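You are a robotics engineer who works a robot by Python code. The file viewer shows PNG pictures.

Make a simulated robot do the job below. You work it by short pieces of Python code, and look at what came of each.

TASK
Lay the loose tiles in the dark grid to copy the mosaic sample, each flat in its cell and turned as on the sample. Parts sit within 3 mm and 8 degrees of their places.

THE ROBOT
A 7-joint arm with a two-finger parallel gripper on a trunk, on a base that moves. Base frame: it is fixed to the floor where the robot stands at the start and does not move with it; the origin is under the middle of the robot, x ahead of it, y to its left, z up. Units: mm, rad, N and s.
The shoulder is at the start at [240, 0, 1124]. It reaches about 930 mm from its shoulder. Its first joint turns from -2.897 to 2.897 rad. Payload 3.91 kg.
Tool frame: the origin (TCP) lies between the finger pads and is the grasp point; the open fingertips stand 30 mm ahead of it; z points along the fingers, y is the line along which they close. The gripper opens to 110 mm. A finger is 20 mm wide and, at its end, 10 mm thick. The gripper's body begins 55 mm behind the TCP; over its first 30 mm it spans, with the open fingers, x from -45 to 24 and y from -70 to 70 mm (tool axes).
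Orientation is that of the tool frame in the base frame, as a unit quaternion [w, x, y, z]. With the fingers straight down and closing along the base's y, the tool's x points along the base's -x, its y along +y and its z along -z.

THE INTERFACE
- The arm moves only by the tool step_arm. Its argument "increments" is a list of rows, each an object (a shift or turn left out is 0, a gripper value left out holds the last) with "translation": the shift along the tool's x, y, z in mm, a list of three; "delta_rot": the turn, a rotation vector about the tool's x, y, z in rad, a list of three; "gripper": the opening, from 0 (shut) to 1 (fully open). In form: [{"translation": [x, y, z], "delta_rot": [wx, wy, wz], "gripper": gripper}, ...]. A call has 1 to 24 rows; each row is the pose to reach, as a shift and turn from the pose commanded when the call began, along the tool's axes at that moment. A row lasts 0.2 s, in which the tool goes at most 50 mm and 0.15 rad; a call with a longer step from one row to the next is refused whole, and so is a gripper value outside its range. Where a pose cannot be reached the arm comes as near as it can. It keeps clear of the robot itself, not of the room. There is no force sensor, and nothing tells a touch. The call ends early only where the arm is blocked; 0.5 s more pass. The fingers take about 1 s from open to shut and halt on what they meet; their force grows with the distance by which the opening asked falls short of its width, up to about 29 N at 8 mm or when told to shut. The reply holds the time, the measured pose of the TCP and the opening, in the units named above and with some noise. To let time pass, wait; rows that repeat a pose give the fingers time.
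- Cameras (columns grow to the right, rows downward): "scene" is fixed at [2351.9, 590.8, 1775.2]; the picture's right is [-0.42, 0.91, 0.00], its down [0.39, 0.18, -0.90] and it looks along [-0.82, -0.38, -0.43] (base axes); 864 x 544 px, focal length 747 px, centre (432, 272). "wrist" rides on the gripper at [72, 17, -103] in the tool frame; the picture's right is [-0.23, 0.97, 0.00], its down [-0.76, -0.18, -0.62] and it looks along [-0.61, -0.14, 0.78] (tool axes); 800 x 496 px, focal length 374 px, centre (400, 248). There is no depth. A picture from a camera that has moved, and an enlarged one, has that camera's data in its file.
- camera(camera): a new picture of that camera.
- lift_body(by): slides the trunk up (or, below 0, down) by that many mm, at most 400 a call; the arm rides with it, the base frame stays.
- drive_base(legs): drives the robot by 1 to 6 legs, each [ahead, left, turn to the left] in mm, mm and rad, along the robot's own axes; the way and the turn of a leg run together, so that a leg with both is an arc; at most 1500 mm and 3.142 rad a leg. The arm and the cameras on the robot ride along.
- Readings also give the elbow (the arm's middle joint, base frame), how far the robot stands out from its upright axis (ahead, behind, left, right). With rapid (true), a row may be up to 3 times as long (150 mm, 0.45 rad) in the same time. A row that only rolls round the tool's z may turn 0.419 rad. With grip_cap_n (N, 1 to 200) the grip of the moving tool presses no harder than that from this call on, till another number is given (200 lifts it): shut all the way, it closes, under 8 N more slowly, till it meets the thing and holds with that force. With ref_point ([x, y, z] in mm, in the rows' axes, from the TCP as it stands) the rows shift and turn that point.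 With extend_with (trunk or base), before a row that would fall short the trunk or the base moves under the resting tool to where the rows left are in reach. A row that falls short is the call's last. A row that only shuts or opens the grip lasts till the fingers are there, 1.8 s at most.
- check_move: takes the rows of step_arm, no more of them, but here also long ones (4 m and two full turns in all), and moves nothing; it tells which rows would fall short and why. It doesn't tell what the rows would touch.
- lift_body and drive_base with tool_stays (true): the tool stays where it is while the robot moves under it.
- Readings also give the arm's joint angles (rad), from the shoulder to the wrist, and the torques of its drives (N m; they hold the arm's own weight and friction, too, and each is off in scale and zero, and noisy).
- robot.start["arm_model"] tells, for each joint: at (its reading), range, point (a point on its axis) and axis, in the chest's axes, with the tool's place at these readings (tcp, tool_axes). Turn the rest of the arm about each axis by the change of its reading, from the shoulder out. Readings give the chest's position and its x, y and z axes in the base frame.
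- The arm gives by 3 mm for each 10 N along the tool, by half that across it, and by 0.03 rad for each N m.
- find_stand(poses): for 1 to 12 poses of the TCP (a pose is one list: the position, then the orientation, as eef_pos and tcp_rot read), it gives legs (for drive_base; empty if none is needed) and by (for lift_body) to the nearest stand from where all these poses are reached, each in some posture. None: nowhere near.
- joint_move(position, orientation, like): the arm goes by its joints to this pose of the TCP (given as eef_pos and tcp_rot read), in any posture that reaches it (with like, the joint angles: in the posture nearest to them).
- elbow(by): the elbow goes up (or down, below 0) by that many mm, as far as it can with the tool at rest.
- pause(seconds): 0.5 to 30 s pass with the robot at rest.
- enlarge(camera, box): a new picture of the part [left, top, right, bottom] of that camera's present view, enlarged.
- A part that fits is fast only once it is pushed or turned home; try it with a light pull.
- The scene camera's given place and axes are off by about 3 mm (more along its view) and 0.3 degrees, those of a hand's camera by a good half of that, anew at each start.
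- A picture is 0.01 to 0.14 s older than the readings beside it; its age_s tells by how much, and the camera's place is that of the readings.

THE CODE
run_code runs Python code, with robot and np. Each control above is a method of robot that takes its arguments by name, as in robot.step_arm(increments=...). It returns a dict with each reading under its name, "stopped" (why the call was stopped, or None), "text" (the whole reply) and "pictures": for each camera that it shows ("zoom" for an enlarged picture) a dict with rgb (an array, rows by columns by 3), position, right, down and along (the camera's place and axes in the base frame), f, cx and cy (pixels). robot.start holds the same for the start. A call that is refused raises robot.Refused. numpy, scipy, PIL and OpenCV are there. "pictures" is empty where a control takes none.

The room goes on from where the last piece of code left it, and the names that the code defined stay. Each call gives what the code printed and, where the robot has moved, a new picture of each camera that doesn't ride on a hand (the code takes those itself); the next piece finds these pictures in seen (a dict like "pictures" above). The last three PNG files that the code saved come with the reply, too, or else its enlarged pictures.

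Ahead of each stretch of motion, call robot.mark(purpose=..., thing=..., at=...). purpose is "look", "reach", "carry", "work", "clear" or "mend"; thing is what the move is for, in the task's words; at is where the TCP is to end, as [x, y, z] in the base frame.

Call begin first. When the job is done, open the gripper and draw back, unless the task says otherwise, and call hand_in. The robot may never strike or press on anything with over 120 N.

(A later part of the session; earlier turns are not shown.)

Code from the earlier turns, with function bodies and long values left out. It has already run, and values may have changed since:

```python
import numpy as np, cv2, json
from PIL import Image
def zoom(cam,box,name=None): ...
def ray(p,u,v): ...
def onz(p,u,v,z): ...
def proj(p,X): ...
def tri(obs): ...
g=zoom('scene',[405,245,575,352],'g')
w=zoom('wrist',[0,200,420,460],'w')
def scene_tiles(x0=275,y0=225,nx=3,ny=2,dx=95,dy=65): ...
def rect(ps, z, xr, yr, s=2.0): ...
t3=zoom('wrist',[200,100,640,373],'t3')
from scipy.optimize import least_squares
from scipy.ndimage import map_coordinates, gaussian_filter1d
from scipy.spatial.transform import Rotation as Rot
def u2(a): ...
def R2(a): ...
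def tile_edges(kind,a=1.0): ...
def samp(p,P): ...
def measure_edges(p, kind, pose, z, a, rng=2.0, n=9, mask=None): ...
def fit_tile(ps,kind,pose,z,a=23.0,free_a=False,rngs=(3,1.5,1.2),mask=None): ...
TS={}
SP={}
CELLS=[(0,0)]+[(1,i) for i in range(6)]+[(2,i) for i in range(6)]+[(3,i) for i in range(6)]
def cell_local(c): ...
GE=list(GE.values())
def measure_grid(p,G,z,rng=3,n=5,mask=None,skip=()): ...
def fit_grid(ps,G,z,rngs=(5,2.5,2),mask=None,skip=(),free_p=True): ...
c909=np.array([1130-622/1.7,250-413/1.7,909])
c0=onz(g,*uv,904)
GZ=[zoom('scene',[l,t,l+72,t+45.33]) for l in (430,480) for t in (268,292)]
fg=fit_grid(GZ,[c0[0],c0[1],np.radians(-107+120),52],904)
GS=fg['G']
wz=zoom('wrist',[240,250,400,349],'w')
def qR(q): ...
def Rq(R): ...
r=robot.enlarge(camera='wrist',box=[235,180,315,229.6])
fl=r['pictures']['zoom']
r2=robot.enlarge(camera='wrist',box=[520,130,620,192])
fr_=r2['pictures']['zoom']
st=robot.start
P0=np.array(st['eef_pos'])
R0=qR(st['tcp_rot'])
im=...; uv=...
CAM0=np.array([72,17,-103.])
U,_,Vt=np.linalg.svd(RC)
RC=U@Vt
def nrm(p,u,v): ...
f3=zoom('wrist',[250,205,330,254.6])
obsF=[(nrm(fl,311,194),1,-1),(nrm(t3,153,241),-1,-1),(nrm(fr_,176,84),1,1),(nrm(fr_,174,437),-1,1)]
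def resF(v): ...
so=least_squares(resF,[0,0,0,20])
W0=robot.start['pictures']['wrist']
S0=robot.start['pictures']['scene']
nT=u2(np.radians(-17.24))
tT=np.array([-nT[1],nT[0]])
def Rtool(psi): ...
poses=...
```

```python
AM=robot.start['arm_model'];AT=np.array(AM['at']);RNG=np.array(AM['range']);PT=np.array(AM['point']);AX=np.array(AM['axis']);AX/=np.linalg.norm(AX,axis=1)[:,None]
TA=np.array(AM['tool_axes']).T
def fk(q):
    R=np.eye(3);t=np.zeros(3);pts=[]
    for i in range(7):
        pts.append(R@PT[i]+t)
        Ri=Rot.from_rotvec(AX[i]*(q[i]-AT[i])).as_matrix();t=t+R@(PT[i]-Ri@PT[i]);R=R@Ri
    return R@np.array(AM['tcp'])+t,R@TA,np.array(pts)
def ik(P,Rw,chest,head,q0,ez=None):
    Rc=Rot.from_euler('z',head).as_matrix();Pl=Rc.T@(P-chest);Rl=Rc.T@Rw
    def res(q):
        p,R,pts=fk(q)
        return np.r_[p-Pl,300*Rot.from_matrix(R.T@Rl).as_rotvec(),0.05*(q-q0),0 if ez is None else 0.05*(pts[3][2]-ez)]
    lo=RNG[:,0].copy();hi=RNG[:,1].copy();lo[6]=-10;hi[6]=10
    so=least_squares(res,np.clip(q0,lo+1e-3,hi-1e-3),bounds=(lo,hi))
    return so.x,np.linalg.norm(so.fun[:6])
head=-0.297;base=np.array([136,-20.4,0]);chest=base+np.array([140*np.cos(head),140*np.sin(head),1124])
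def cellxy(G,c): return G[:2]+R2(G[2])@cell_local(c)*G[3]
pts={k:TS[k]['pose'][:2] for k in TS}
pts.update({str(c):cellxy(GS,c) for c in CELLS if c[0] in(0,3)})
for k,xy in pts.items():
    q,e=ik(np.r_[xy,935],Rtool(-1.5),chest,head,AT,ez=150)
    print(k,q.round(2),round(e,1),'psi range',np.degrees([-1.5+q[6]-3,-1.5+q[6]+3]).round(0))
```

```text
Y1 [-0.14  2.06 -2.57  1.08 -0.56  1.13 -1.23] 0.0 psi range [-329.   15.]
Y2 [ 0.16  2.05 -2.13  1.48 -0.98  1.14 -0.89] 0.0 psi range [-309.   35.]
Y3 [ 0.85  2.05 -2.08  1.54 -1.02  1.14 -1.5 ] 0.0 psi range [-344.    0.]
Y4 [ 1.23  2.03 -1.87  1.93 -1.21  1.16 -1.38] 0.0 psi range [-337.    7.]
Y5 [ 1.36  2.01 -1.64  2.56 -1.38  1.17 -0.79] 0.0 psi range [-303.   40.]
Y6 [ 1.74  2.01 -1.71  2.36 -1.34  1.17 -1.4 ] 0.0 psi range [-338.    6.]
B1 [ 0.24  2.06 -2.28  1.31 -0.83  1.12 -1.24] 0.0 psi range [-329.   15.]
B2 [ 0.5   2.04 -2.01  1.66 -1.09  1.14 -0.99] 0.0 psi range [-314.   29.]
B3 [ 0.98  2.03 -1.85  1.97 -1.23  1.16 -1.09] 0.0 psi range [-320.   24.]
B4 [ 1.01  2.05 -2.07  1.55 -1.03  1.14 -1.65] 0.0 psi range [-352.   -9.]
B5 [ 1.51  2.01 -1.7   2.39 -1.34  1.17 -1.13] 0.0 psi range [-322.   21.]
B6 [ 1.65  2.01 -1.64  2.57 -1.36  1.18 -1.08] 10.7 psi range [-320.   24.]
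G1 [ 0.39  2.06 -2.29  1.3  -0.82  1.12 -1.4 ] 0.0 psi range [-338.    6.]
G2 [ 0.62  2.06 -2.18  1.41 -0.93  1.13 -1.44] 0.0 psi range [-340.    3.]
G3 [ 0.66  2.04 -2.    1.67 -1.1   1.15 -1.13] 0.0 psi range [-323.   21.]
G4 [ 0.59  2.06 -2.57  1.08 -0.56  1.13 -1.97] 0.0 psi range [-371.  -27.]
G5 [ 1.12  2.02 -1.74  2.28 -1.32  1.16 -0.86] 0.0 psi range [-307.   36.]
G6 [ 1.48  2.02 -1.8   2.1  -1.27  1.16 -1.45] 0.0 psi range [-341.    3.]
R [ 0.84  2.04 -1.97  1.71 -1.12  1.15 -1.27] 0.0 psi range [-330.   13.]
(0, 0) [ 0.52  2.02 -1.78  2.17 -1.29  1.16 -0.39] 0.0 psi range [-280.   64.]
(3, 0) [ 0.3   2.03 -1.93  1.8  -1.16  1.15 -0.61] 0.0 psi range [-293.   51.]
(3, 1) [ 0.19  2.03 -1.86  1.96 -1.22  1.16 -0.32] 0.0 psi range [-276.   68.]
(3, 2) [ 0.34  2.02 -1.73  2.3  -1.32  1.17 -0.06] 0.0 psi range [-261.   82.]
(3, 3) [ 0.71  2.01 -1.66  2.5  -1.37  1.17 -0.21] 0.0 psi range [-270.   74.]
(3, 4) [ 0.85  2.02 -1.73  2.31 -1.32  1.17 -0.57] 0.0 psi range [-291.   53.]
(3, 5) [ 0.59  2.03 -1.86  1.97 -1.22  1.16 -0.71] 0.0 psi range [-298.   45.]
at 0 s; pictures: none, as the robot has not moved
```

```python
NC=len(CELLS);LOC=np.array([cell_local(c) for c in CELLS])
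NB=[[None]*6 for _ in CELLS]
for i in range(NC):
    for j in range(6):
        d=np.linalg.norm(LOC-(LOC[i]+u2(j*np.pi/3)),axis=1)
        if d.min()<0.1: NB[i][j]=int(d.argmin())
AXM=[[sum(1<<n for n in (NB[i][a],NB[i][a+3]) if n is not None) for a in range(3)] for i in range(NC)]
S=np.arange(1<<NC);pc=np.zeros(1<<NC,int)
for i in range(NC): pc+=(S>>i)&1
best=np.full(1<<NC,99);best[-1]=0   # least number of releases from height still needed
for k in range(NC-1,-1,-1):
    s_=S[pc==k]
    for i in range(NC):
        m=s_[(s_>>i)&1==0]
        free=((m&AXM[i][0])==0)|((m&AXM[i][1])==0)|((m&AXM[i][2])==0)
        best[m]=np.minimum(best[m],best[m|(1<<i)]+(~free))
print(best[0])
# finger clearance at the pick, per tile and axis
def hexpoly(pose,a=24): return np.array([pose[:2]+a/np.cos(np.pi/6)*u2(pose[2]+np.pi/6+i*np.pi/3) for i in range(6)])
def pdist(A,B):
    def d(P,Q):
        m=1e9
        for i in range(len(Q)):
            a,b=Q[i-1],Q[i];t=np.clip((P-a)@(b-a)/((b-a)@(b-a)),0,1);m=min(m,np.linalg.norm(P-a-t[:,None]*(b-a),axis=1).min())
        return m
    if any(cv2.pointPolygonTest(B.astype(np.float32),(float(x),float(y)),False)>=0 for x,y in A) or any(cv2.pointPolygonTest(A.astype(np.float32),(float(x),float(y)),False)>=0 for x,y in B): return -1
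    return min(d(A,B),d(B,A))
CL={}
for k in TS:
    P=TS[k]['pose']
    for a in range(3):
        for o in TS:
            if o==k or np.linalg.norm(TS[o]['pose'][:2]-P[:2])>110: continue
            c=min(pdist(np.array([P[:2]+R2(P[2]+a*np.pi/3+sg*np.pi)@np.array(v) for v in ((24,-10),(40,-10),(40,10),(24,10))]),hexpoly(TS[o]['pose'])) for sg in (0,1))
            if c<10: CL.setdefault((k,a),[]).append((o,round(c,1)))
print(CL)
```

```text
2
{('Y2', 2): [('Y1', np.float64(6.7))], ('Y3', 0): [('R', np.float64(9.5))], ('B1', 0): [('B2', np.float64(9.7))], ('B3', 0): [('R', np.float64(2.5))], ('B5', 0): [('B6', np.float64(9.4))], ('B5', 2): [('B6', np.float64(7.2))], ('B6', 0): [('B5', np.float64(2.7))], ('B6', 1): [('Y5', np.float64(8.9))], ('G2', 0): [('R', np.float64(0.8))], ('R', 0): [('B3', np.float64(3.6)), ('G2', np.float64(8.6))], ('R', 1): [('G2', np.float64(4.1))]}
at 0 s; pictures: none, as the robot has not moved
```

```python
import random, math
phi=math.degrees(GS[2])
def cell_ang(c,phi): return {0:phi,1:phi+60*c[1],2:phi+60*c[1]+120,3:phi+60*c[1]+120}[c[0]]
KIND={0:'R',1:'B',2:'Y',3:'G'};SYM={'R':60,'B':360,'Y':180,'G':360}
CXY=np.array([cellxy(GS,c) for c in CELLS])
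OPT={}
for k in TS:
    th=math.degrees(TS[k]['pose'][2])
    for ci,c in enumerate(CELLS):
        if KIND[c[0]]!=k[0]: continue
        L=[]
        for j in range(-10,10):
            ps=th+60*j-90
            if not -215<=ps<=-35: continue
            blk=[o for o,cl in CL.get((k,j%3),[]) if cl<6.5]
            for m in range(-8,9):
                d=cell_ang(c,phi)-th+m*SYM[k[0]]
                if abs(d)<=185 and -215<=ps+d<=-35: L.append((ps,ps+d,round((ps+d+90-phi)/60)%3,blk))
        OPT[k,ci]=L
TXY={k:TS[k]['pose'][:2] for k in TS}
DIST={(k,ci):float(np.linalg.norm(TXY[k]-CXY[ci])) for k in TS for ci in range(NC)}
def mc(d,r): return math.hypot(d/250,r/43)
def evalplan(order,asg,full=False):
    st=[(0,-17,[])];m=0;done=set();prev=None;drops=0
    for ci in order:
        k=asg[ci];fr=[(m&AXM[ci][a])==0 for a in range(3)];anyf=any(fr);drops+=not anyf
        d0=DIST[k,prev] if prev is not None else float(np.linalg.norm(TXY[k]-np.array([599,107])))
        ns=[]
        for ps,pe,a,blk in OPT[k,ci]:
            pen=(20 if anyf and not fr[a] else 0)+(20 if any(o not in done for o in blk) else 0)
            b=min(st,key=lambda s_:s_[0]+mc(d0,ps-s_[1]))
            ns.append((b[0]+mc(d0,ps-b[1])+mc(DIST[k,ci],pe-ps)+pen,pe,b[2]+[(k,ci,ps,pe,anyf)] if full else None))
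        if not ns: return 1e3
        st=ns;m|=1<<ci;done.add(k);prev=ci
    b=min(st,key=lambda s_:s_[0])
    return (b[0]+10*drops,b[2]) if full else b[0]+10*drops
import time
res_=[];t00=time.time()
for seed in range(4):
    random.seed(seed);order=[];m=0
    while len(order)<NC:
        cand=[i for i in range(NC) if not m>>i&1 and best[m|1<<i]+(not any((m&AXM[i][a])==0 for a in range(3)))==best[m]]
        i=random.choice(cand);order.append(i);m|=1<<i
    asg={}
    for kd in 'RBYG':
        ks=[k for k in TS if k[0]==kd];random.shuffle(ks)
        for k,ci in zip(ks,[i for i,c in enumerate(CELLS) if KIND[c[0]]==kd]): asg[ci]=k
    cur=evalplan(order,asg);bst=(cur,order[:],dict(asg));N=25000
    for it in range(N):
        T=2.0*(0.02/2.0)**(it/N);o=order[:];a=asg
        if random.random()<0.6: o.insert(random.randrange(NC),o.pop(random.randrange(NC)))
        else:
            b0=random.choice((1,7,13));i,j=random.sample(range(b0,b0+6),2);a=dict(asg);a[i],a[j]=a[j],a[i]
        c_=evalplan(o,a)
        if c_<cur or random.random()<math.exp((cur-c_)/T):
            order,asg,cur=o,a,c_
            if cur<bst[0]: bst=(cur,order[:],dict(asg))
    res_.append(bst);print(seed,bst[0],time.time()-t00)
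    if time.time()-t00>40: break
bst=min(res_,key=lambda b:b[0]);cst,PLAN=evalplan(bst[1],bst[2],True)
for x in PLAN: print(x[0],CELLS[x[1]],round(x[2]),round(x[3]),x[4])
```

```text
0 82.65869498538845 7.477886915206909
1 74.19092635475292 15.366015911102295
2 73.10592478628682 23.847191095352173
3 82.20800149589857 32.62250351905823
G5 (3, 0) -68 -77 True
G4 (3, 2) -81 -137 True
Y5 (2, 2) -143 -137 True
B3 (1, 2) -172 -197 True
B6 (1, 0) -170 -137 True
G2 (3, 1) -144 -137 True
G1 (3, 4) -131 -77 True
B5 (1, 3) -81 -77 True
Y1 (2, 0) -62 -77 True
Y2 (2, 5) -80 -77 True
B2 (1, 5) -114 -137 True
G6 (3, 5) -156 -77 True
Y3 (2, 1) -67 -137 True
R (0, 0) -193 -197 True
Y4 (2, 4) -165 -137 True
G3 (3, 3) -138 -137 True
Y6 (2, 3) -113 -77 True
B4 (1, 4) -95 -137 False
B1 (1, 1) -136 -77 False
at 0 s; pictures: none, as the robot has not moved
```

```python
t00=time.time()
for seed in range(10,16):
    random.seed(seed);b0_=min(res_,key=lambda b:b[0]);order,asg=b0_[1][:],dict(b0_[2])
    cur=evalplan(order,asg);bst=(cur,order[:],dict(asg));N=40000
    for it in range(N):
        T=0.7*(0.02/0.7)**(it/N);o=order[:];a=asg;u=random.random()
        if u<0.4: o.insert(random.randrange(NC),o.pop(random.randrange(NC)))
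        elif u<0.55:
            i,j=random.sample(range(NC),2);o[i],o[j]=o[j],o[i]
        else:
            b0=random.choice((1,7,13));i,j=random.sample(range(b0,b0+6),2);a=dict(asg);a[i],a[j]=a[j],a[i]
        c_=evalplan(o,a)
        if c_<cur or random.random()<math.exp((cur-c_)/T):
            order,asg,cur=o,a,c_
            if cur<bst[0]: bst=(cur,order[:],dict(asg))
    res_.append(bst);print(seed,bst[0],time.time()-t00)
    if time.time()-t00>45: break
bst=min(res_,key=lambda b:b[0]);cst,PLAN=evalplan(bst[1],bst[2],True)
for x in PLAN: print(x[0],CELLS[x[1]],round(x[2]),round(x[3]),x[4])
```

```text
10 73.10592478628682 13.835430383682251
11 73.10592478628682 27.36475419998169
12 73.10592478628682 40.70738101005554
13 73.10592478628682 53.033286333084106
G5 (3, 0) -68 -77 True
G4 (3, 2) -81 -137 True
Y5 (2, 2) -143 -137 True
B3 (1, 2) -172 -197 True
B6 (1, 0) -170 -137 True
G2 (3, 1) -144 -137 True
G1 (3, 4) -131 -77 True
B5 (1, 3) -81 -77 True
Y1 (2, 0) -62 -77 True
Y2 (2, 5) -80 -77 True
B2 (1, 5) -114 -137 True
G6 (3, 5) -156 -77 True
Y3 (2, 1) -67 -137 True
R (0, 0) -193 -197 True
Y4 (2, 4) -165 -137 True
G3 (3, 3) -138 -137 True
Y6 (2, 3) -113 -77 True
B4 (1, 4) -95 -137 False
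B1 (1, 1) -136 -77 False
at 0 s; pictures: none, as the robot has not moved
```

```python
robot.mark(purpose='reach',thing='first loose tile (green and white)',at=[float(TXY['G5'][0]),float(TXY['G5'][1]),934.0])
r=robot.drive_base(legs=[[112,0,-0.3]])
print(r['text'],r['stopped'])
c1=robot.camera(camera='wrist');print({k:v for k,v in c1.items() if k!='pictures'})
W1=c1['pictures']['wrist'];Image.fromarray(W1['rgb']).save('w.png');print({k:v for k,v in W1.items() if k!='rgb'})
```

```text
time_s: 1.7
eef_pos: [575.4, 107.0, 1200.6]
tcp_rot: [0.0, 0.15, 0.989, -0.001]
finger_gap: 109.9
joint angles: [0.267, 2.018, -0.937, 2.114, -0.845, 1.808, -1.056]
joint torques: [-0.46, 13.67, 7.3, -3.41, 0.02, 0.08, -0.12]
elbow: [620.8, -235.0, 1301.0]
trunk travel left (down, up): [-639.0, 43.0]
robot x, y, heading: [113.4, -15.3, -0.293]
stands out: [631.0, 340.0, 340.0, 340.0]
chest position: [245.9, -58.1, 1123.8]
chest axes: [[0.9552, -0.2959, -0.0002], [0.2959, 0.9552, 0.0002], [0.0001, -0.0003, 1.0]] None
{'stopped': None, 'text': 'taken', 'taken': ''}
{'position': array([ 512.5,  145.6, 1302.2]), 'right': array([ 5.059e-01,  8.626e-01, -3.000e-04]), 'down': array([ 0.6739, -0.3951,  0.6243]), 'along': array([ 0.5384, -0.316 , -0.7812]), 'f': 374.0, 'cx': 400.0, 'cy': 248.0, 'age_s': 0.045}
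at 2 s; pictures: scene, w.png
```

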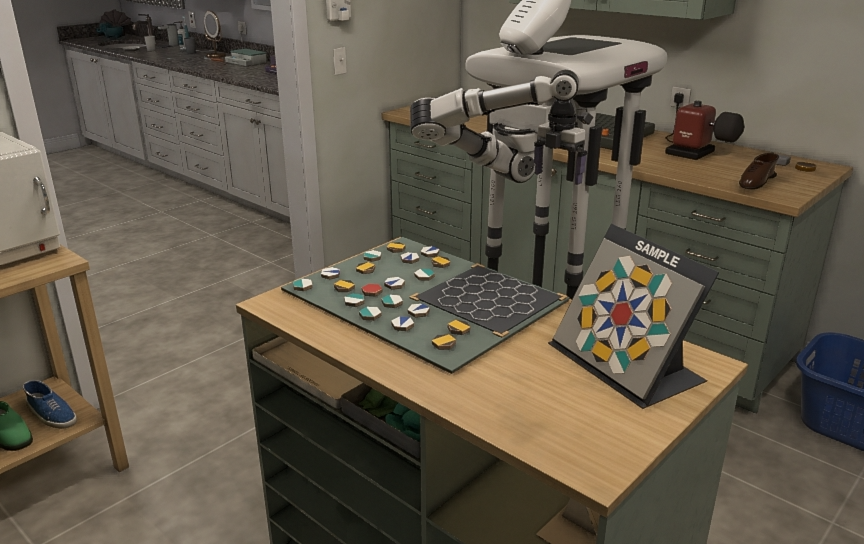

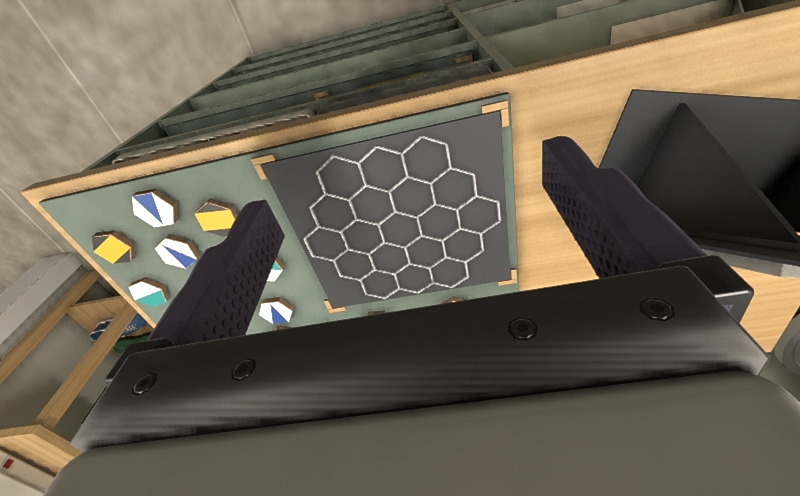

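```python
DC=np.array([2.6,-0.25,0.83])   # camera offset from the fingertip fit
def camR(p):
    M=np.array([p['right'],p['down'],p['along']]).T;U,_,Vt=np.linalg.svd(M);return U@Vt
def toolpose(p):
    R=camR(p)@RC.T;return p['position']-R@CAM0,R
def tool2px(X):
    c=(np.asarray(X,float)-CAM0-DC)@RC;return np.stack([400+374*c[...,0]/c[...,2],248+374*c[...,1]/c[...,2]],-1)
def make_mask(gap,held=None,grow=2):
    m=np.zeros((496*2,800*2),np.uint8)
    def poly(uv): cv2.fillConvexPoly(m,cv2.convexHull((np.array(uv)*2).astype(np.int32)),1)
    poly([(130,341),(690,264),(755,258),(800,380),(800,496),(40,496)])
    for sg in (-1,1):
        poly(tool2px([[x,sg*(gap/2+y),z] for x in(-10.5,10.5) for y in(-0.5,11) for z in(0,30.5)]))
        poly(tool2px([[x,sg*(gap/2+y),z] for x in(-13,13) for y in(-0.5,24) for z in(-60,14)]))
    if held is not None:
        poly(tool2px([[*v,z] for v in hexpoly(np.array([held[0],held[1],np.pi/2]),24.5) for z in(held[2],held[2]+12.5)]))
    m=cv2.dilate(m,np.ones((4*grow+1,4*grow+1),np.uint8))
    def f(p,P):
        uv=proj(p,P);u=(400+(uv[:,0]-p['cx'])*374/p['f'])*2;v=(248+(uv[:,1]-p['cy'])*374/p['f'])*2
        return m[np.clip(v.astype(int),0,991),np.clip(u.astype(int),0,1599)]>0
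    f.m=m;return f
def wbox(p,P,pad=6):
    uv=proj(p,P);uv=np.stack([400+(uv[:,0]-p['cx'])*374/p['f'],248+(uv[:,1]-p['cy'])*374/p['f']],1)
    lo=uv.min(0)-pad;hi=uv.max(0)+pad;c=(lo+hi)/2;w_=min(800,max(hi[0]-lo[0],(hi[1]-lo[1])*800/496,133.4));h_=w_*496/800
    l=np.clip(c[0]-w_/2,0,800-w_);t=np.clip(c[1]-h_/2,0,496-h_);return [l,t,l+w_,t+h_]
mk=make_mask(110)
im=W1['rgb'].copy();im[mk.m[::2,::2]>0,0]=200;Image.fromarray(im).save('w.png')
Z1=[zoom('wrist',b) for b in ([295,130,505,260],[295,190,505,320])]+[zoom('wrist',[80,180,300,330])]
for p in Z1: print(p['position'],p['along'],p['right'])
for z in (900,904,908):
    b=fit_grid(Z1[:2],GS+np.array([4,1,0,0]),z,rngs=(8,3,2),mask=mk);print(z,b['G'].round(3),b['rms'],b['n'])
for k in ('Y5','Y6','B5','B6','G6','B3'):
    f=fit_tile([Z1[2]],k[0],TS[k]['pose']+np.array([3,2,0]),909,23.35,True,rngs=(5,3,1.5,1.5),mask=mk)
    if f: print(k,(f['pose']-TS[k]['pose']).round(3),round(f['a'],2),round(f['rms'],2),f['n'])
Image.fromarray(Z1[0]['rgb']).save('t1.png')
```

```text
[ 512.5  145.6 1302.2] [ 0.5384 -0.316  -0.7812] [ 5.059e-01  8.626e-01 -3.000e-04]
[ 512.5  145.6 1302.2] [ 0.5384 -0.316  -0.7812] [ 5.059e-01  8.626e-01 -3.000e-04]
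[ 512.5  145.6 1302.2] [ 0.5384 -0.316  -0.7812] [ 5.059e-01  8.626e-01 -3.000e-04]
900 [ 7.64931e+02 -2.02900e+00  2.21000e-01  5.20030e+01] 0.10089336217582669 535
904 [ 7.6242e+02 -5.6100e-01  2.2100e-01  5.1486e+01] 0.09988500061334947 535
908 [7.5991e+02 9.0800e-01 2.2100e-01 5.0969e+01] 0.09888388265822556 535
Y5 [ 6.132e+00 -2.000e-02  5.000e-03] 22.89 0.1 30
Y6 [ 6.447e+00  1.290e+00 -1.000e-03] 23.06 0.35 72
B5 [5.623 0.899 0.022] 23.29 0.05 17
B6 [ 6.978e+00  6.560e-01 -5.000e-03] 23.19 0.12 72
G6 [4.821 1.676 0.032] 23.35 0.15 15
B3 [ 3.149e+00 -2.800e-01 -1.000e-03] 23.65 0.21 35
at 2 s; pictures: w.png, t1.png
```

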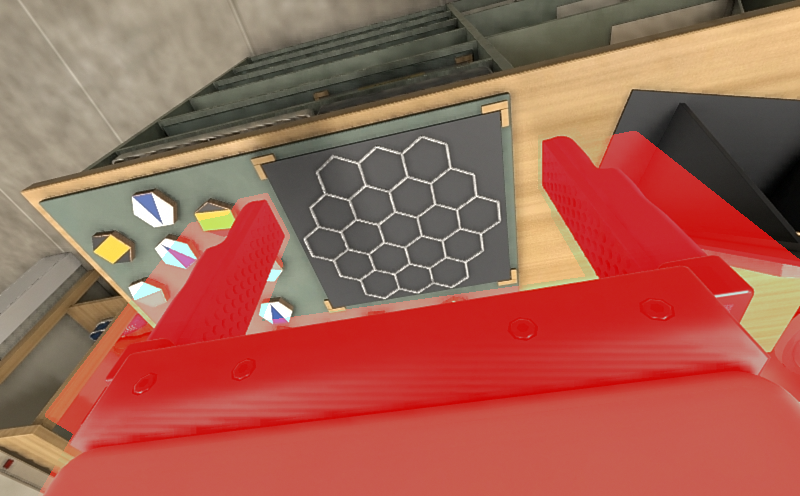

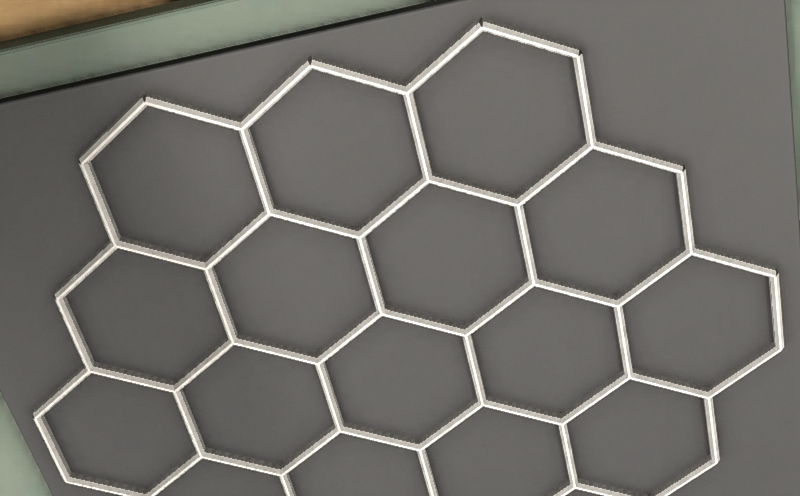

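```python
CMD={'P':None,'R':None,'g':1.0}
CMD['P'],CMD['R']=toolpose(W1);print(CMD['P'])
LOG=[]
def yaw_of(R): 
    a=math.atan2(-R[1,0],-R[0,0])
    return a-2*np.pi if a>0.6 else a
def rows_for(poses):
    P,R=CMD['P'],CMD['R'];rows=[]
    for Q,Rq_,g_ in poses:
        rows.append({'translation':[float(x) for x in R.T@(Q-P)],'delta_rot':[float(x) for x in Rot.from_matrix(R.T@Rq_).as_rotvec()],'gripper':float(g_)})
    return rows
def run(poses,**kw):
    rows=rows_for(poses);r=robot.step_arm(increments=rows,**kw)
    CMD['P'],CMD['R'],CMD['g']=np.array(poses[-1][0],float),poses[-1][1],poses[-1][2]
    LOG.append((CMD['P'].copy(),CMD['R'].copy(),{k:v for k,v in r.items() if k!='pictures'}))
    e=np.array(r['eef_pos'])-CMD['P']
    print('t',r['time_s'],'err',e.round(1),'gap',r['finger_gap'],'elbow',r['elbow'],'q',r['joint angles'],'chest z',r['chest position'][2],r['stopped'] or '')
    if r['stopped'] or np.linalg.norm(e)>5: print(r['text']);raise RuntimeError('move fell short')
    return r
def path(ctrl,R1,g1,g0=None,vmax=46,wmax=0.14,turn=(0.0,1.0),gspan=(0.1,0.7),nmin=2):
    # smooth Bezier path from the commanded pose through control points, eased at both ends
    C=np.array([CMD['P']]+[np.array(c,float) for c in ctrl]);n=len(C)-1;t=np.linspace(0,1,600)
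    B=sum(math.comb(n,i)*((1-t)**(n-i)*t**i)[:,None]*C[i] for i in range(n+1))
    s_=np.r_[0,np.cumsum(np.linalg.norm(np.diff(B,axis=0),axis=1))];L=s_[-1]
    R0_=CMD['R'];rv=Rot.from_matrix(R0_.T@R1).as_rotvec();g0=CMD['g'] if g0 is None else g0
    def ease(u,a=0.25): 
        return np.where(u<a,u*u/(2*a),np.where(u>1-a,(1-a)-(1-u)**2/(2*a),u-a/2))/(1-a)
    for N in range(nmin,25):
        u=np.arange(N+1)/N;f=ease(u);Pp=np.stack([np.interp(f*L,s_,B[:,k]) for k in range(3)],1)
        w_=ease(np.clip((u-turn[0])/(turn[1]-turn[0]),0,1),0.15)
        if np.linalg.norm(np.diff(Pp,axis=0),axis=1).max()<=vmax and np.diff(w_).max()*np.linalg.norm(rv)<=wmax: break
    gg=g0+(g1-g0)*np.clip((u-gspan[0])/(gspan[1]-gspan[0]),0,1)
    return [(Pp[i],R0_@Rot.from_rotvec(rv*w_[i]).as_matrix(),gg[i]) for i in range(1,N+1)]
GOPEN=59/110
tp=TS['G5']['pose']+np.array([7.5,-1.5,0]);psi=np.radians(PLAN[0][2])
Pq=np.r_[tp[:2],975]
ps_=path([Pq+[0,0,70],Pq],Rtool(psi),GOPEN)
print(len(ps_));print(robot.check_move(increments=rows_for(ps_))['text'])
```

```text
[ 576.1997202   108.03703871 1199.1787906 ]
13
every row is in reach
at 2 s; pictures: scene
```

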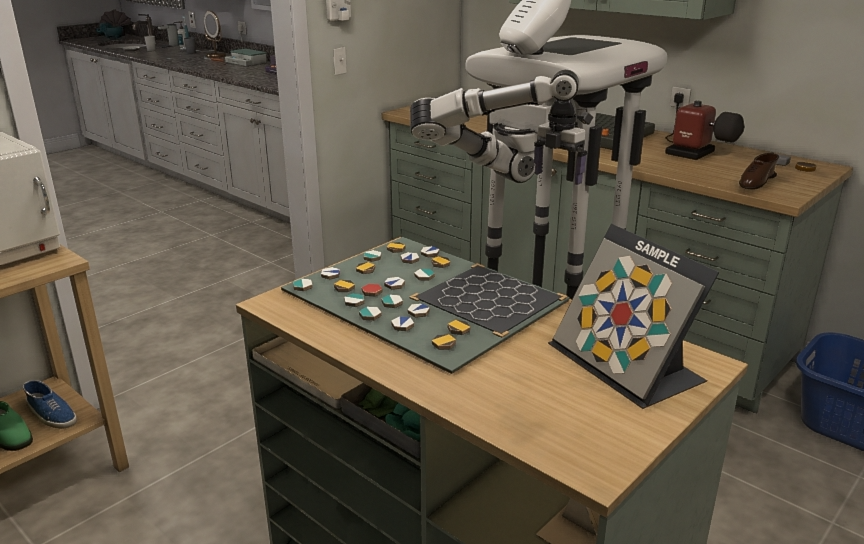

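```python
robot.mark(purpose='reach',thing='green and white tile',at=[float(tp[0]),float(tp[1]),932.0])
r=run(ps_);print(r['text']);print(r['pictures'].keys())
W2=robot.camera(camera='wrist')['pictures']['wrist'];Image.fromarray(W2['rgb']).save('w.png')
P_,R_=toolpose(W2);print(P_,P_-CMD['P'],Rot.from_matrix(CMD['R'].T@R_).as_rotvec())
```

```text
t 4.7 err [1.1 1.1 4.1] gap 59.1 elbow [448.9, -431.9, 1163.2] q [1.066, 1.663, -1.449, 2.162, -1.429, 1.625, -1.147] chest z 1123.6 
time_s: 4.7
eef_pos: [722.2, -198.5, 979.1]
tcp_rot: [0.001, 0.56, 0.829, -0.003]
finger_gap: 59.1
joint angles: [1.066, 1.663, -1.449, 2.162, -1.429, 1.625, -1.147]
joint torques: [0.41, 17.05, 9.81, -0.75, -0.13, 0.07, -0.1]
elbow: [448.9, -431.9, 1163.2]
joints allow a turn about the tool's z of: [4.189, -1.745]
trunk travel left (down, up): [-639.0, 43.0]
robot x, y, heading: [113.8, -15.3, -0.293]
stands out: [695.0, 340.0, 340.0, 360.0]
chest position: [246.2, -57.9, 1123.6]
chest axes: [[0.9551, -0.2962, 0.0], [0.2962, 0.9551, -0.0001], [0.0, 0.0001, 1.0]]
dict_keys([])
[ 724.48431873 -198.12626704  979.02232761] [3.40761351 1.51637313 4.02232761] [ 0.00262208 -0.00384125  0.00113092]
at 5 s; pictures: scene, w.png
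```

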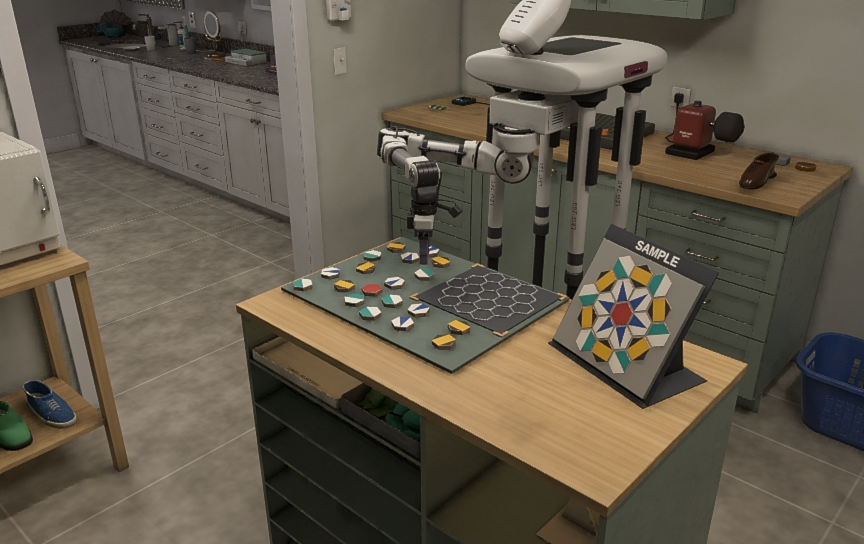

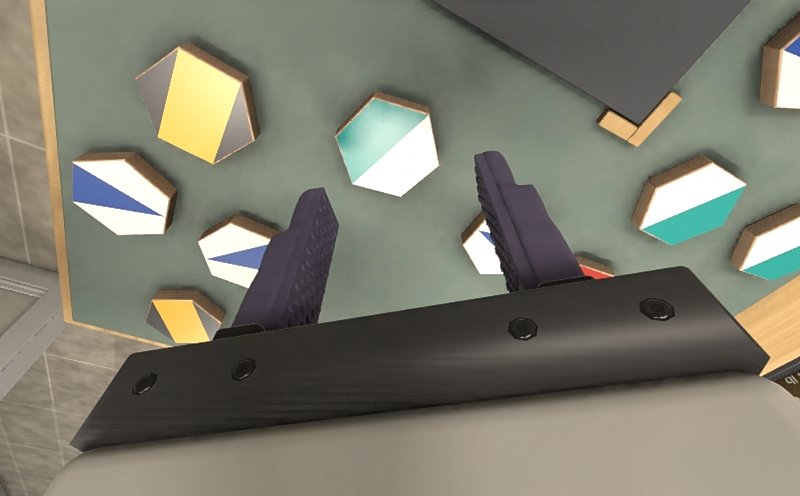

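```python
W2=robot.camera(camera='wrist')['pictures']['wrist']
P_,R_=toolpose(W2);print(P_,P_-CMD['P'],Rot.from_matrix(CMD['R'].T@R_).as_rotvec(),W2['age_s'])
print({k:v for k,v in seen.items() if k!='scene'})
mk2=make_mask(59.1)
Z2={}
for k in ('G5','Y5','B6','B5','G3','Y6'):
    t_=TS[k]['pose']+np.array([7,-1,0])
    p=zoom('wrist',wbox(W2,np.c_[hexpoly(t_,30),np.full(6,906)]));Z2[k]=p
    f=fit_tile([p],k[0],t_,906,23.35,True,rngs=(5,3,1.5,1.2),mask=mk2)
    if f: print(k,f['pose'].round(3),(f['pose']-TS[k]['pose']).round(3),round(f['a'],2),round(f['rms'],2),f['n'],p['position'])
Image.fromarray(Z2['G5']['rgb']).save('t1.png')
fl2=zoom('wrist',[270,170,403,252.5]);fr2=zoom('wrist',[430,135,563,217.5])
for p,sg,nm in ((fl2,-1,'t2'),(fr2,1,'t3')):
    im=np.clip(p['rgb']*1.5,0,255).astype(np.uint8)
    for x in (-9.08,9.08):
        uv=tool2px([x,sg*59.1/2,30]);uv=(uv-[400,248])*p['f']/374+[p['cx'],p['cy']];cv2.circle(im,(int(uv[0]),int(uv[1])),2,(255,0,0),-1);print(uv)
    Image.fromarray(im).save(nm+'.png')
```

```text
[ 724.48431873 -198.12626704  979.02232761] [3.40761351 1.51637313 4.02232761] [ 0.00262208 -0.00384125  0.00113092] 0.033
{}
G5 [ 719.536 -204.54     2.479] [ 5.960e+00 -6.397e+00  3.000e-03] 23.06 0.14 63 [ 713.6 -124.5 1081.7]
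Y5 [ 628.793 -198.266   -1.984] [ 7.987e+00 -6.218e+00 -4.000e-03] 22.99 0.15 72 [ 713.6 -124.5 1081.7]
B6 [ 5.78168e+02 -2.55086e+02 -3.45000e-01] [ 8.509e+00 -5.576e+00 -4.000e-03] 23.06 0.06 72 [ 713.6 -124.5 1081.7]
B5 [ 639.764 -288.431   -2.995] [ 7.306e+00 -5.336e+00 -3.000e-03] 23.12 0.01 18 [ 713.6 -124.5 1081.7]
G3 [ 8.94137e+02 -2.08066e+02 -8.37000e-01] [ 6.763e+00 -2.680e+00  1.000e-03] 23.0 0.2 33 [ 713.6 -124.5 1081.7]
Y6 [ 590.645 -357.528   -1.45 ] [ 7.731e+00 -4.917e+00 -1.000e-03] 23.19 0.34 31 [ 713.6 -124.5 1081.7]
[417.79247352 319.28833262]
[328.96383943 100.680575  ]
[285.55428062 367.04399234]
[256.31111516 122.70115015]
at 5 s; pictures: t1.png, t2.png, t3.png
```

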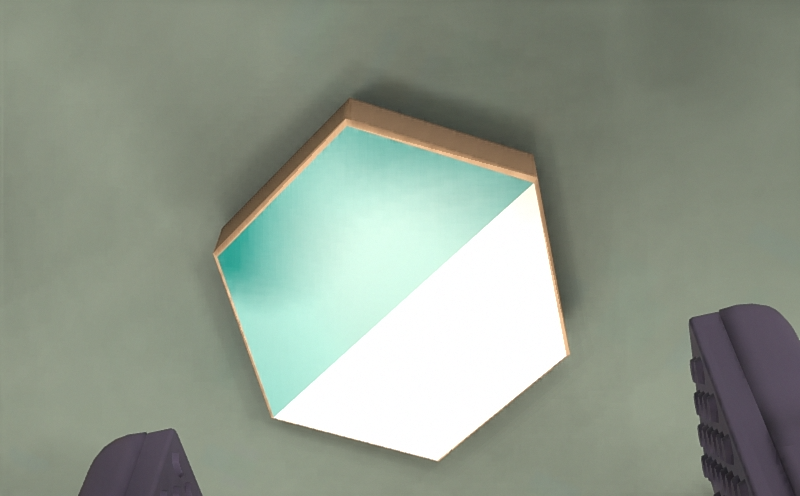

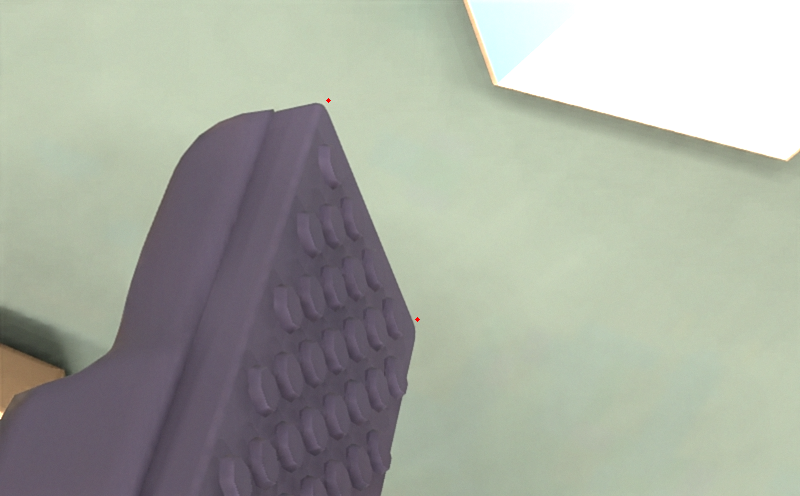

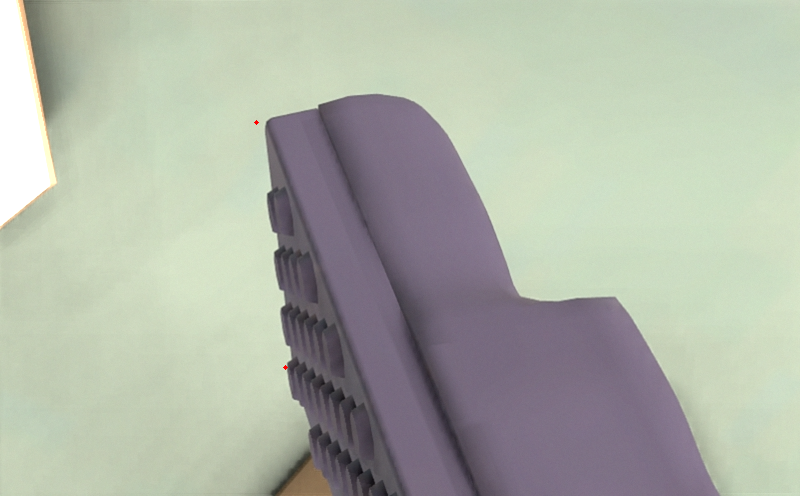

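```python
VIEWS={};OBS=[]
def add_obs(view,p,obj,M,sig):
    if view not in VIEWS: VIEWS[view]=(p['position'].copy(),camR(p))
    uv=proj(p,np.array([x[3] for x in M]));d=np.c_[(uv[:,0]-p['cx'])/p['f'],(uv[:,1]-p['cy'])/p['f'],np.ones(len(M))]
    OBS.append(dict(view=view,obj=obj,d=d,m=np.array([x[0] for x in M]),n=np.array([x[1] for x in M]),b=np.array([x[2]=='b' for x in M]),sig=sig))
for k in TS: add_obs('S',SP[k],k,TS[k]['M'],0.6)
for p in GZ: add_obs('S',p,'grid',measure_grid(p,GS,904,2),1.2)
b=fit_grid([wz],[758.6,3.4,0.222,51.4],906,mask=mk);add_obs('W0',wz,'grid',b['M'],0.8)
for k in ('Y5','Y6','B5','B6','G6'):
    f=fit_tile([w],k[0],TS[k]['pose']+np.array([2,2,0]),909,23.2,True,rngs=(5,4,2,2),mask=None)
    if f: print(k,(f['pose']-TS[k]['pose']).round(2),f['a'],f['rms'],f['n'])
    if f and f['rms']<0.35: add_obs('W0',w,k,f['M'],1.0)
b=fit_grid(Z1[:2],[764.9,-2,0.221,52],900,mask=mk)
for p in Z1[:2]: add_obs('W1',p,'grid',measure_grid(p,b['G'],900,2,mask=mk),0.8)
for k in ('Y5','Y6','B6'):
    f=fit_tile([Z1[2]],k[0],TS[k]['pose']+np.array([6,1,0]),909,23.1,True,rngs=(3,1.5,1.5),mask=mk);add_obs('W1',Z1[2],k,f['M'],0.6)
for k,p in Z2.items():
    f=fit_tile([p],k[0],TS[k]['pose']+np.array([7,-5,0]),906,23.05,True,rngs=(3,1.5,1.2),mask=mk2);add_obs('W2',p,k,f['M'],0.4)
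FO=[(nrm(fl,311,194),1,-1,109.9),(nrm(f3,348,312),-1,-1,109.9),(nrm(fr_,176,84),1,1,109.9),(nrm(fr_,174,437),-1,1,109.9),
    (nrm(fl2,324,101),1,-1,59.1),(nrm(fl2,416,330),-1,-1,59.1),(nrm(fr2,265,118),1,1,59.1)]
def BA(verbose=True,x0=None):
    objs=sorted({o['obj'] for o in OBS if o['obj']!='grid'});vs=list(VIEWS)
    names=[('dc',3),('dr',3),('z',2),('grid',4),('a',3),('fin',2)]+[('v'+v,6) for v in vs]+[('o'+o,3) for o in objs]
    idx={};n=0
    for k,l in names: idx[k]=slice(n,n+l);n+=l
    x=np.zeros(n);x[idx['dc']]=DC;x[idx['z']]=[905,900];x[idx['grid']]=[764,-2,0.221,52];x[idx['a']]=[23.2,23.3,0.08];x[idx['fin']]=[18.2,0.5]
    for o in objs: x[idx['o'+o]]=OBJ0[o]
    if x0:
        for k in idx:
            if k in x0: x[idx[k]]=x0[k]
    def res(x,split=False):
        dc=x[idx['dc']];Rd=Rot.from_rotvec(x[idx['dr']]).as_matrix();out=[];cams={}
        for v in vs:
            C,Rc=VIEWS[v];e=x[idx['v'+v]];Re=Rot.from_rotvec(e[3:]).as_matrix()
            if v=='S': cams[v]=(C+e[:3],Re@Rc);out.append(np.r_[e[:3]/4,e[3:]/0.005])
            else:
                Rt=Rc@RC.T;cams[v]=(C+Rt@dc+e[:3],Re@Rt@Rd@RC);out.append(np.r_[e[:3]/SIGV[0],e[3:]/SIGV[1]])
        out.append(np.r_[dc/2.5,x[idx['dr']]/0.0035,(x[idx['a']][0]-x[idx['a']][1])/0.15])
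        fw,fd=x[idx['fin']]
        for o,sx,sy,gap in FO:
            c=(np.array([sx*fw/2,sy*(gap/2+fd),30])-CAM0-dc)@(Rd@RC);out.append((c[:2]/c[2]-o)*150/0.15)
        rr=[]
        for o in OBS:
            C,Rc=cams[o['view']];D=o['d']@Rc.T
            if o['obj']=='grid': G=x[idx['grid']];z=x[idx['z']][1];sc=G[3];bb=0
            else: G=x[idx['o'+o['obj']]];z=x[idx['z']][0];sc=x[idx['a']][1 if o['view']=='S' else 0];bb=o['b']*x[idx['a']][2]
            Q=C[:2]+D[:,:2]*((z-C[2])/D[:,2])[:,None]
            r=(((Q-G[:2])@R2(G[2])-o['m']*sc)*o['n']).sum(1)-bb;rr.append(r)
            out.append(np.sign(r)*0.25*np.sqrt(np.log1p((r/0.25)**2))/o['sig'])
        return rr if split else np.concatenate(out)
    so=least_squares(res,x,x_scale='jac');x=so.x;sd=np.sqrt(np.diag(np.linalg.inv(so.jac.T@so.jac)))
    sol={k:x[s_] for k,s_ in idx.items()}
    if verbose:
        for k,s_ in idx.items():
            if k[0]!='o': print(k,x[s_].round(4),'+-',sd[s_].round(4))
    return sol,res(x,True)
OBJ0={k:TS[k]['pose']+np.array([7,-3,0]) for k in TS};SIGV=(0.5,0.0007)
np.set_printoptions(suppress=True,linewidth=160)
sol,rr=BA()
for o,r_ in zip(OBS,rr):
    if o['view']!='S': print(o['view'],o['obj'],np.median(np.abs(r_)).round(2),len(r_))
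```

```text
Y5 [3.58 2.65 0.  ] 23.011289390581606 0.46138922141934735 72
Y6 [3.94 3.82 0.  ] 23.037734604274714 0.44668457640478404 72
B5 [ 2.97  3.47 -0.01] 23.60586579861849 0.31036122774041774 72
B6 [ 4.23  3.55 -0.  ] 23.402982880003826 0.35460847598226813 72
G6 [ 2.62  4.37 -0.  ] 23.684662947617184 0.5060877989909204 63
dc [ 3.4869 -0.4545 -0.996 ] +- [0.3419 0.1421 0.557 ]
dr [-0.0023  0.0029 -0.0004] +- [0.0006 0.0009 0.0009]
z [902.7171 899.8915] +- [0.7538 0.7581]
grid [760.9561  -0.2355   0.2211  52.0067] +- [0.4715 0.4465 0.0011 0.0643]
a [23.4335 23.4246  0.0932] +- [0.0404 0.0351 0.0493]
fin [19.2299  0.7778] +- [0.1532 0.193 ]
vS [ 6.5598  0.0145 -2.4704 -0.0016 -0.0018  0.0003] +- [2.3555 1.9805 1.3338 0.0004 0.0004 0.0011]
vW0 [ 0.4697 -0.2299  0.2632 -0.0002 -0.0005  0.0001] +- [0.4328 0.4117 0.421  0.0006 0.0006 0.0006]
vW1 [ 0.0689  0.0422  0.2634 -0.0003  0.0002  0.0003] +- [0.3745 0.3525 0.3722 0.0005 0.0006 0.0005]
vW2 [-0.6406  0.1874 -0.4861  0.0005  0.0001 -0.0001] +- [0.4238 0.4229 0.3948 0.0006 0.0006 0.0006]
W0 grid 0.05 71
W0 B5 0.36 72
W1 grid 0.02 258
W1 grid 0.02 277
W1 Y5 0.08 30
W1 Y6 0.1 72
W1 B6 0.07 72
W2 G5 0.06 63
W2 Y5 0.07 72
W2 B6 0.03 72
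W2 B5 0.01 18
W2 G3 0.03 63
W2 Y6 0.07 31
at 5 s; pictures: none, as the robot has not moved
```

```python
OBS=[o for o in OBS if not(o['view']=='W0' and o['obj']=='B5')]
sol,rr=BA(False,sol)
def setcal(sol):
    global DC,RD,ZT,ZR,GRID,AT_,TP
    DC=sol['dc'].copy();RD=Rot.from_rotvec(sol['dr']).as_matrix();ZT,ZR=sol['z'];GRID=sol['grid'].copy();AT_=sol['a'][0]
    TP={k[1:]:v.copy() for k,v in sol.items() if k[0]=='o'}
    print('dc',DC.round(2),'dr',sol['dr'].round(4),'z',sol['z'].round(2),'grid',GRID.round(3),'a',sol['a'].round(3),'fin',sol['fin'].round(2))
setcal(sol)
def tool2px(X):
    c=(np.asarray(X,float)-CAM0-DC)@(RD@RC);return np.stack([400+374*c[...,0]/c[...,2],248+374*c[...,1]/c[...,2]],-1)
def fix(p):
    q=dict(p);P,R=toolpose(p);Rc=R@RD@RC
    q['position']=P+R@(CAM0+DC);q['right'],q['down'],q['along']=Rc.T;q['raw']=p;return q
def wcam(): return fix(robot.camera(camera='wrist')['pictures']['wrist'])
def wzoom(W,P,pad=6): return fix(zoom('wrist',wbox(W,P,pad)))
def see_tile(W,k,pose,z,mask,rngs=(4,2,1.2)):
    p=wzoom(W,np.c_[hexpoly(pose,30),np.full(6,z)])
    f=fit_tile([p],k[0],pose,z,AT_,True,rngs=rngs,mask=mask)
    if f is None: return None
    C=p['position'];s_=AT_/f['a'];f['p']=p
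    f['xyz']=C+(np.r_[f['pose'][:2],z]-C)*s_   # position by the tile's known size
    return f
def near(a,ref,per): return a-per*np.round((a-ref)/per)
def corrected(W,tip,psi):
    # command that brings the fingertip centre to tip with yaw psi, relative to the pose seen in W
    P,R=toolpose(W['raw']);Rd=Rtool(psi)
    return CMD['P']+(np.array(tip)+[0,0,30]-P),Rd@R.T@CMD['R']
W=wcam();f=see_tile(W,'G5',TP['G5'],ZT,make_mask(59.1));print(f['pose'],f['xyz'],f['rms'])
psi=near(f['pose'][2]-np.pi/2,np.radians(PLAN[0][2]),np.pi/3)
tip=f['xyz']-[0,0,5.0];Pn,Rn=corrected(W,tip,psi);print(Pn-CMD['P'],np.degrees(psi))
robot.mark(purpose='reach',thing='green and white tile',at=[float(x) for x in tip+[0,0,30]])
r=run(path([Pn+[0,0,25],Pn+[0,0,15],Pn],Rn,GOPEN,vmax=20))
W3=wcam();P_,R_=toolpose(W3['raw']);f3_=see_tile(W3,'G5',f['pose'],ZT,make_mask(59.1))
print('tool',P_,'want',tip+[0,0,30],'eef',r['eef_pos'],'tilt',Rot.from_matrix(Rtool(psi).T@R_).as_rotvec())
print('tile',f3_['xyz'],'in tool',(f3_['xyz']-P_)@R_,f3_['rms'],f3_['n'],np.degrees(f3_['pose'][2]-np.pi/2-yaw_of(R_))%60)
Image.fromarray(f3_['p']['rgb']).save('t1.png')
uv=proj(S0,[*TS['G5']['pose'][:2],912]);zoom('scene',[uv[0]-30,uv[1]-22,uv[0]+30,uv[1]+16],'t2')
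```

```text
dc [ 3.49 -0.44 -1.  ] dr [-0.0022  0.0029 -0.0003] z [902.78 899.94] grid [760.938  -0.262   0.221  51.992] a [23.426 23.418  0.099] fin [19.23  0.78]
[ 718.20619694 -202.59782445    2.47752297] [ 718.17129615 -202.14898161  903.77099238] 0.13266505348717106
[ -6.31302258  -4.02271457 -50.25133523] -68.04839023457826
t 5.9 err [-1.4 -0.3  3.1] gap 59.1 elbow [436.7, -437.5, 1134.0] q [1.103, 1.599, -1.56, 2.199, -1.541, 1.557, -1.157] chest z 1123.6 
tool [ 714.53279089 -202.5842002   927.14224667] want [ 718.17129615 -202.14898161  928.77099238] eef [713.4, -204.0, 927.8] tilt [-0.00523868  0.00375953  0.00097888]
tile [ 716.89504784 -201.05942357  902.93562995] in tool [ 0.44276776  2.63366072 24.22257795] 0.043461869355186596 63 0.14989153718637738
at 6 s; pictures: scene, t1.png, t2.png
```

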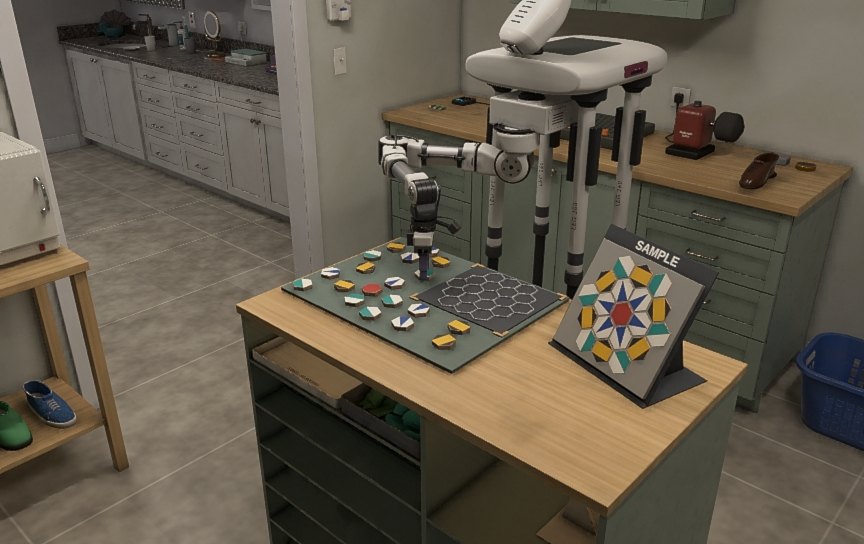

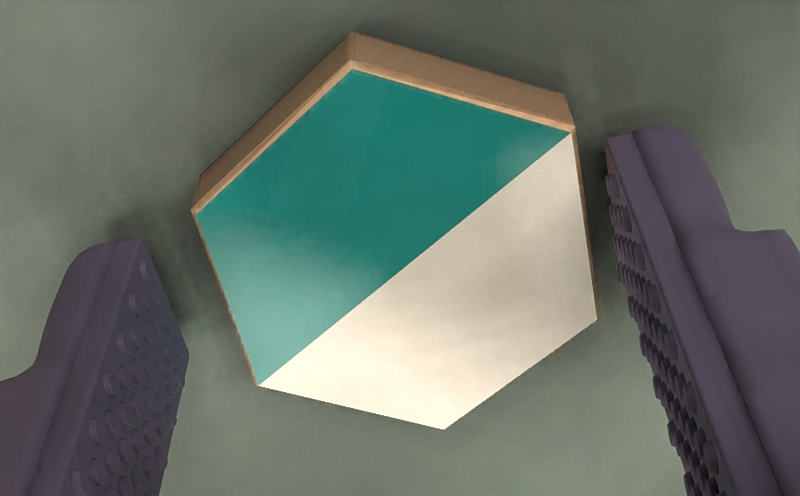

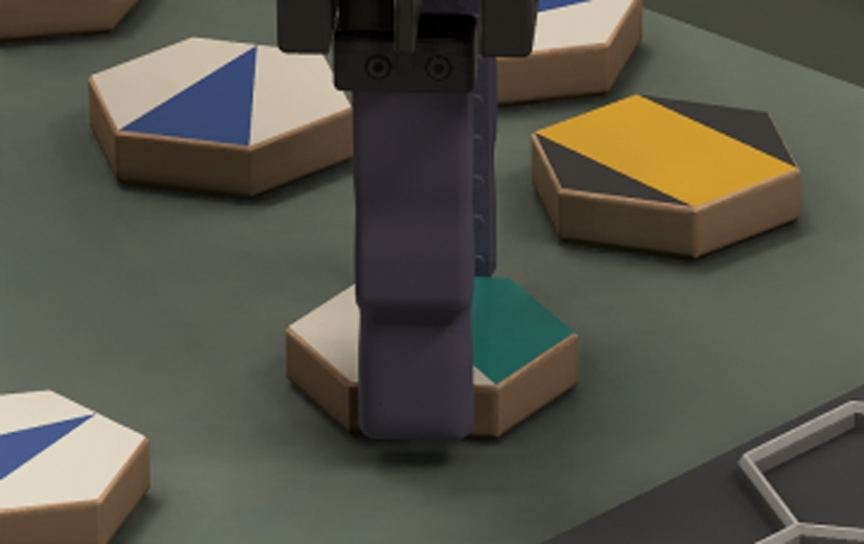

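```python
def fkworld(r):
    p,R,_=fk(np.array(r['joint angles']));A=np.array(r['chest axes']).T
    return np.array(r['chest position'])+A@p,A@R
for (Pc,Rc_,r_),Wv in zip(LOG,(W2,W3['raw'])):
    P_,R_=toolpose(Wv);Pf,Rf=fkworld(r_)
    print('cmd',Pc.round(2),'eef',r_['eef_pos'],'cam',P_.round(2),'fk',Pf.round(2))
    Rv=Rtool(np.radians(-68))
    for nm,Rx in (('cmd',Rc_),('eef',qR(r_['tcp_rot'])),('cam',R_),('fk',Rf)): print('  ',nm,Rot.from_matrix(Rx@Rv.T).as_rotvec().round(4))
    print(r_['text'])
```

```text
cmd [ 721.08 -199.64  975.  ] eef [722.2, -198.5, 979.1] cam [ 724.48 -198.13  979.02] fk [ 722.57 -197.59  978.85]
   cmd [-0.     -0.     -0.0019]
   eef [-0.0061  0.0017 -0.0014]
   cam [-0.0045  0.001  -0.003 ]
   fk [-0.0056  0.0016 -0.0034]
time_s: 4.7
eef_pos: [722.2, -198.5, 979.1]
tcp_rot: [0.001, 0.56, 0.829, -0.003]
finger_gap: 59.1
joint angles: [1.066, 1.663, -1.449, 2.162, -1.429, 1.625, -1.147]
joint torques: [0.41, 17.05, 9.81, -0.75, -0.13, 0.07, -0.1]
elbow: [448.9, -431.9, 1163.2]
joints allow a turn about the tool's z of: [4.189, -1.745]
trunk travel left (down, up): [-639.0, 43.0]
robot x, y, heading: [113.8, -15.3, -0.293]
stands out: [695.0, 340.0, 340.0, 360.0]
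chest position: [246.2, -57.9, 1123.6]
chest axes: [[0.9551, -0.2962, 0.0], [0.2962, 0.9551, -0.0001], [0.0, 0.0001, 1.0]]
cmd [ 714.76 -203.67  924.75] eef [713.4, -204.0, 927.8] cam [ 714.53 -202.58  927.14] fk [ 714.28 -203.27  927.42]
   cmd [ 0.0045 -0.001   0.0003]
   eef [ 0.0039 -0.005  -0.0014]
   cam [ 0.0054 -0.0035 -0.0018]
   fk [ 0.0048 -0.0037 -0.0024]
time_s: 5.9
eef_pos: [713.4, -204.0, 927.8]
tcp_rot: [0.001, 0.56, 0.829, 0.003]
finger_gap: 59.1
joint angles: [1.103, 1.599, -1.56, 2.199, -1.541, 1.557, -1.157]
joint torques: [-0.64, 16.81, 9.9, -0.81, 0.01, 0.01, -0.07]
elbow: [436.7, -437.5, 1134.0]
joints allow a turn about the tool's z of: [4.189, -1.745]
trunk travel left (down, up): [-639.0, 43.0]
robot x, y, heading: [113.8, -15.3, -0.293]
stands out: [688.0, 340.0, 340.0, 370.0]
chest position: [246.2, -58.0, 1123.6]
chest axes: [[0.9551, -0.2962, 0.0], [0.2962, 0.9551, 0.0], [0.0, 0.0, 1.0]]
at 6 s; pictures: none, as the robot has not moved
```

```python
ZF=ZR-5.0
OFF=np.array([0.4,0.9,3.0])   # measured pose minus my record of the command
PLACED={};ONMAT={k:TP[k].copy() for k in TP}
def carry_path(P1,R1,g1,h=42,**kw):
    P0=CMD['P'];zt=max(P0[2],P1[2]-14)+h
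    a=np.r_[P0[:2],zt];b=np.r_[P1[:2],zt]
    return path([(P0+a)/2+[0,0,h/4],a+[0,0,6],b+[0,0,6],(P1+b)/2+[0,0,4],P1],R1,g1,turn=(0.12,0.95),**kw)
def clearance(ps,e,skip):
    # least sideways gap between the carried tile and others while it is lower than their tops + 3 mm
    Ps=np.array([CMD['P']]+[p[0] for p in ps])+OFF;worst=1e9
    obs=[(v[:2],ZT) for k,v in ONMAT.items() if k!=skip]+[(cellxy(GRID,CELLS[c]),ZF+12) for c in PLACED]
    for i in range(len(Ps)-1):
        for t in np.linspace(0,1,8):
            Q=Ps[i]+(Ps[i+1]-Ps[i])*t;zb=Q[2]-30+e-12
            for xy,zt in obs:
                if zb<zt+3: worst=min(worst,np.linalg.norm(Q[:2]-xy)-52)
    return worst
k,ci,a0,a1,low=PLAN[0];e=5.8
psi1=near(GRID[2]-np.pi/2,np.radians(a1),np.pi/3)
P1=np.r_[cellxy(GRID,CELLS[ci]),ZF+17+(12-e)+30]
ps_=carry_path(P1-OFF,Rtool(psi1),0.0,g0=0.0)
for p in ps_: print(p[0].round(1))
print(clearance(ps_,e,k))
robot.mark(purpose='reach',thing='green and white tile',at=[float(x) for x in CMD['P']+OFF])
r=run([(CMD['P'],CMD['R'],0.0)],grip_cap_n=12)
W4=wcam();P_,R_=toolpose(W4['raw']);f4=see_tile(W4,'G5',f3_['pose'],ZT,make_mask(48))
print('tile',f4['xyz'],'in tool',(f4['xyz']-P_)@R_,f4['rms'],f4['n'],np.degrees(f4['pose'][2]-np.pi/2-yaw_of(R_))%60)
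Image.fromarray(f4['p']['rgb']).save('t1.png')
```

```text
[ 715.1 -203.2  934.6]
[ 725.7 -187.   955.2]
[ 748.9 -151.4  965.6]
[ 773.1 -114.4  969.8]
[797.4 -77.2 971. ]
[821.7 -40.  969.7]
[845.5  -3.5 964.8]
[860.5  19.3 954.3]
[862.   21.6 945.1]
38.43803557251272
t 7.1 err [-0.9 -0.9  3.3] gap 47.3 elbow [439.3, -436.0, 1136.2] q [1.103, 1.599, -1.56, 2.201, -1.541, 1.555, -1.155] chest z 1123.6 
tile [ 714.46577237 -202.27863836  902.88892868] in tool [-0.34913953 -0.01793937 24.3535627 ] 0.031139705377131784 45 0.02864457072911364
at 7 s; pictures: scene, t1.png
```

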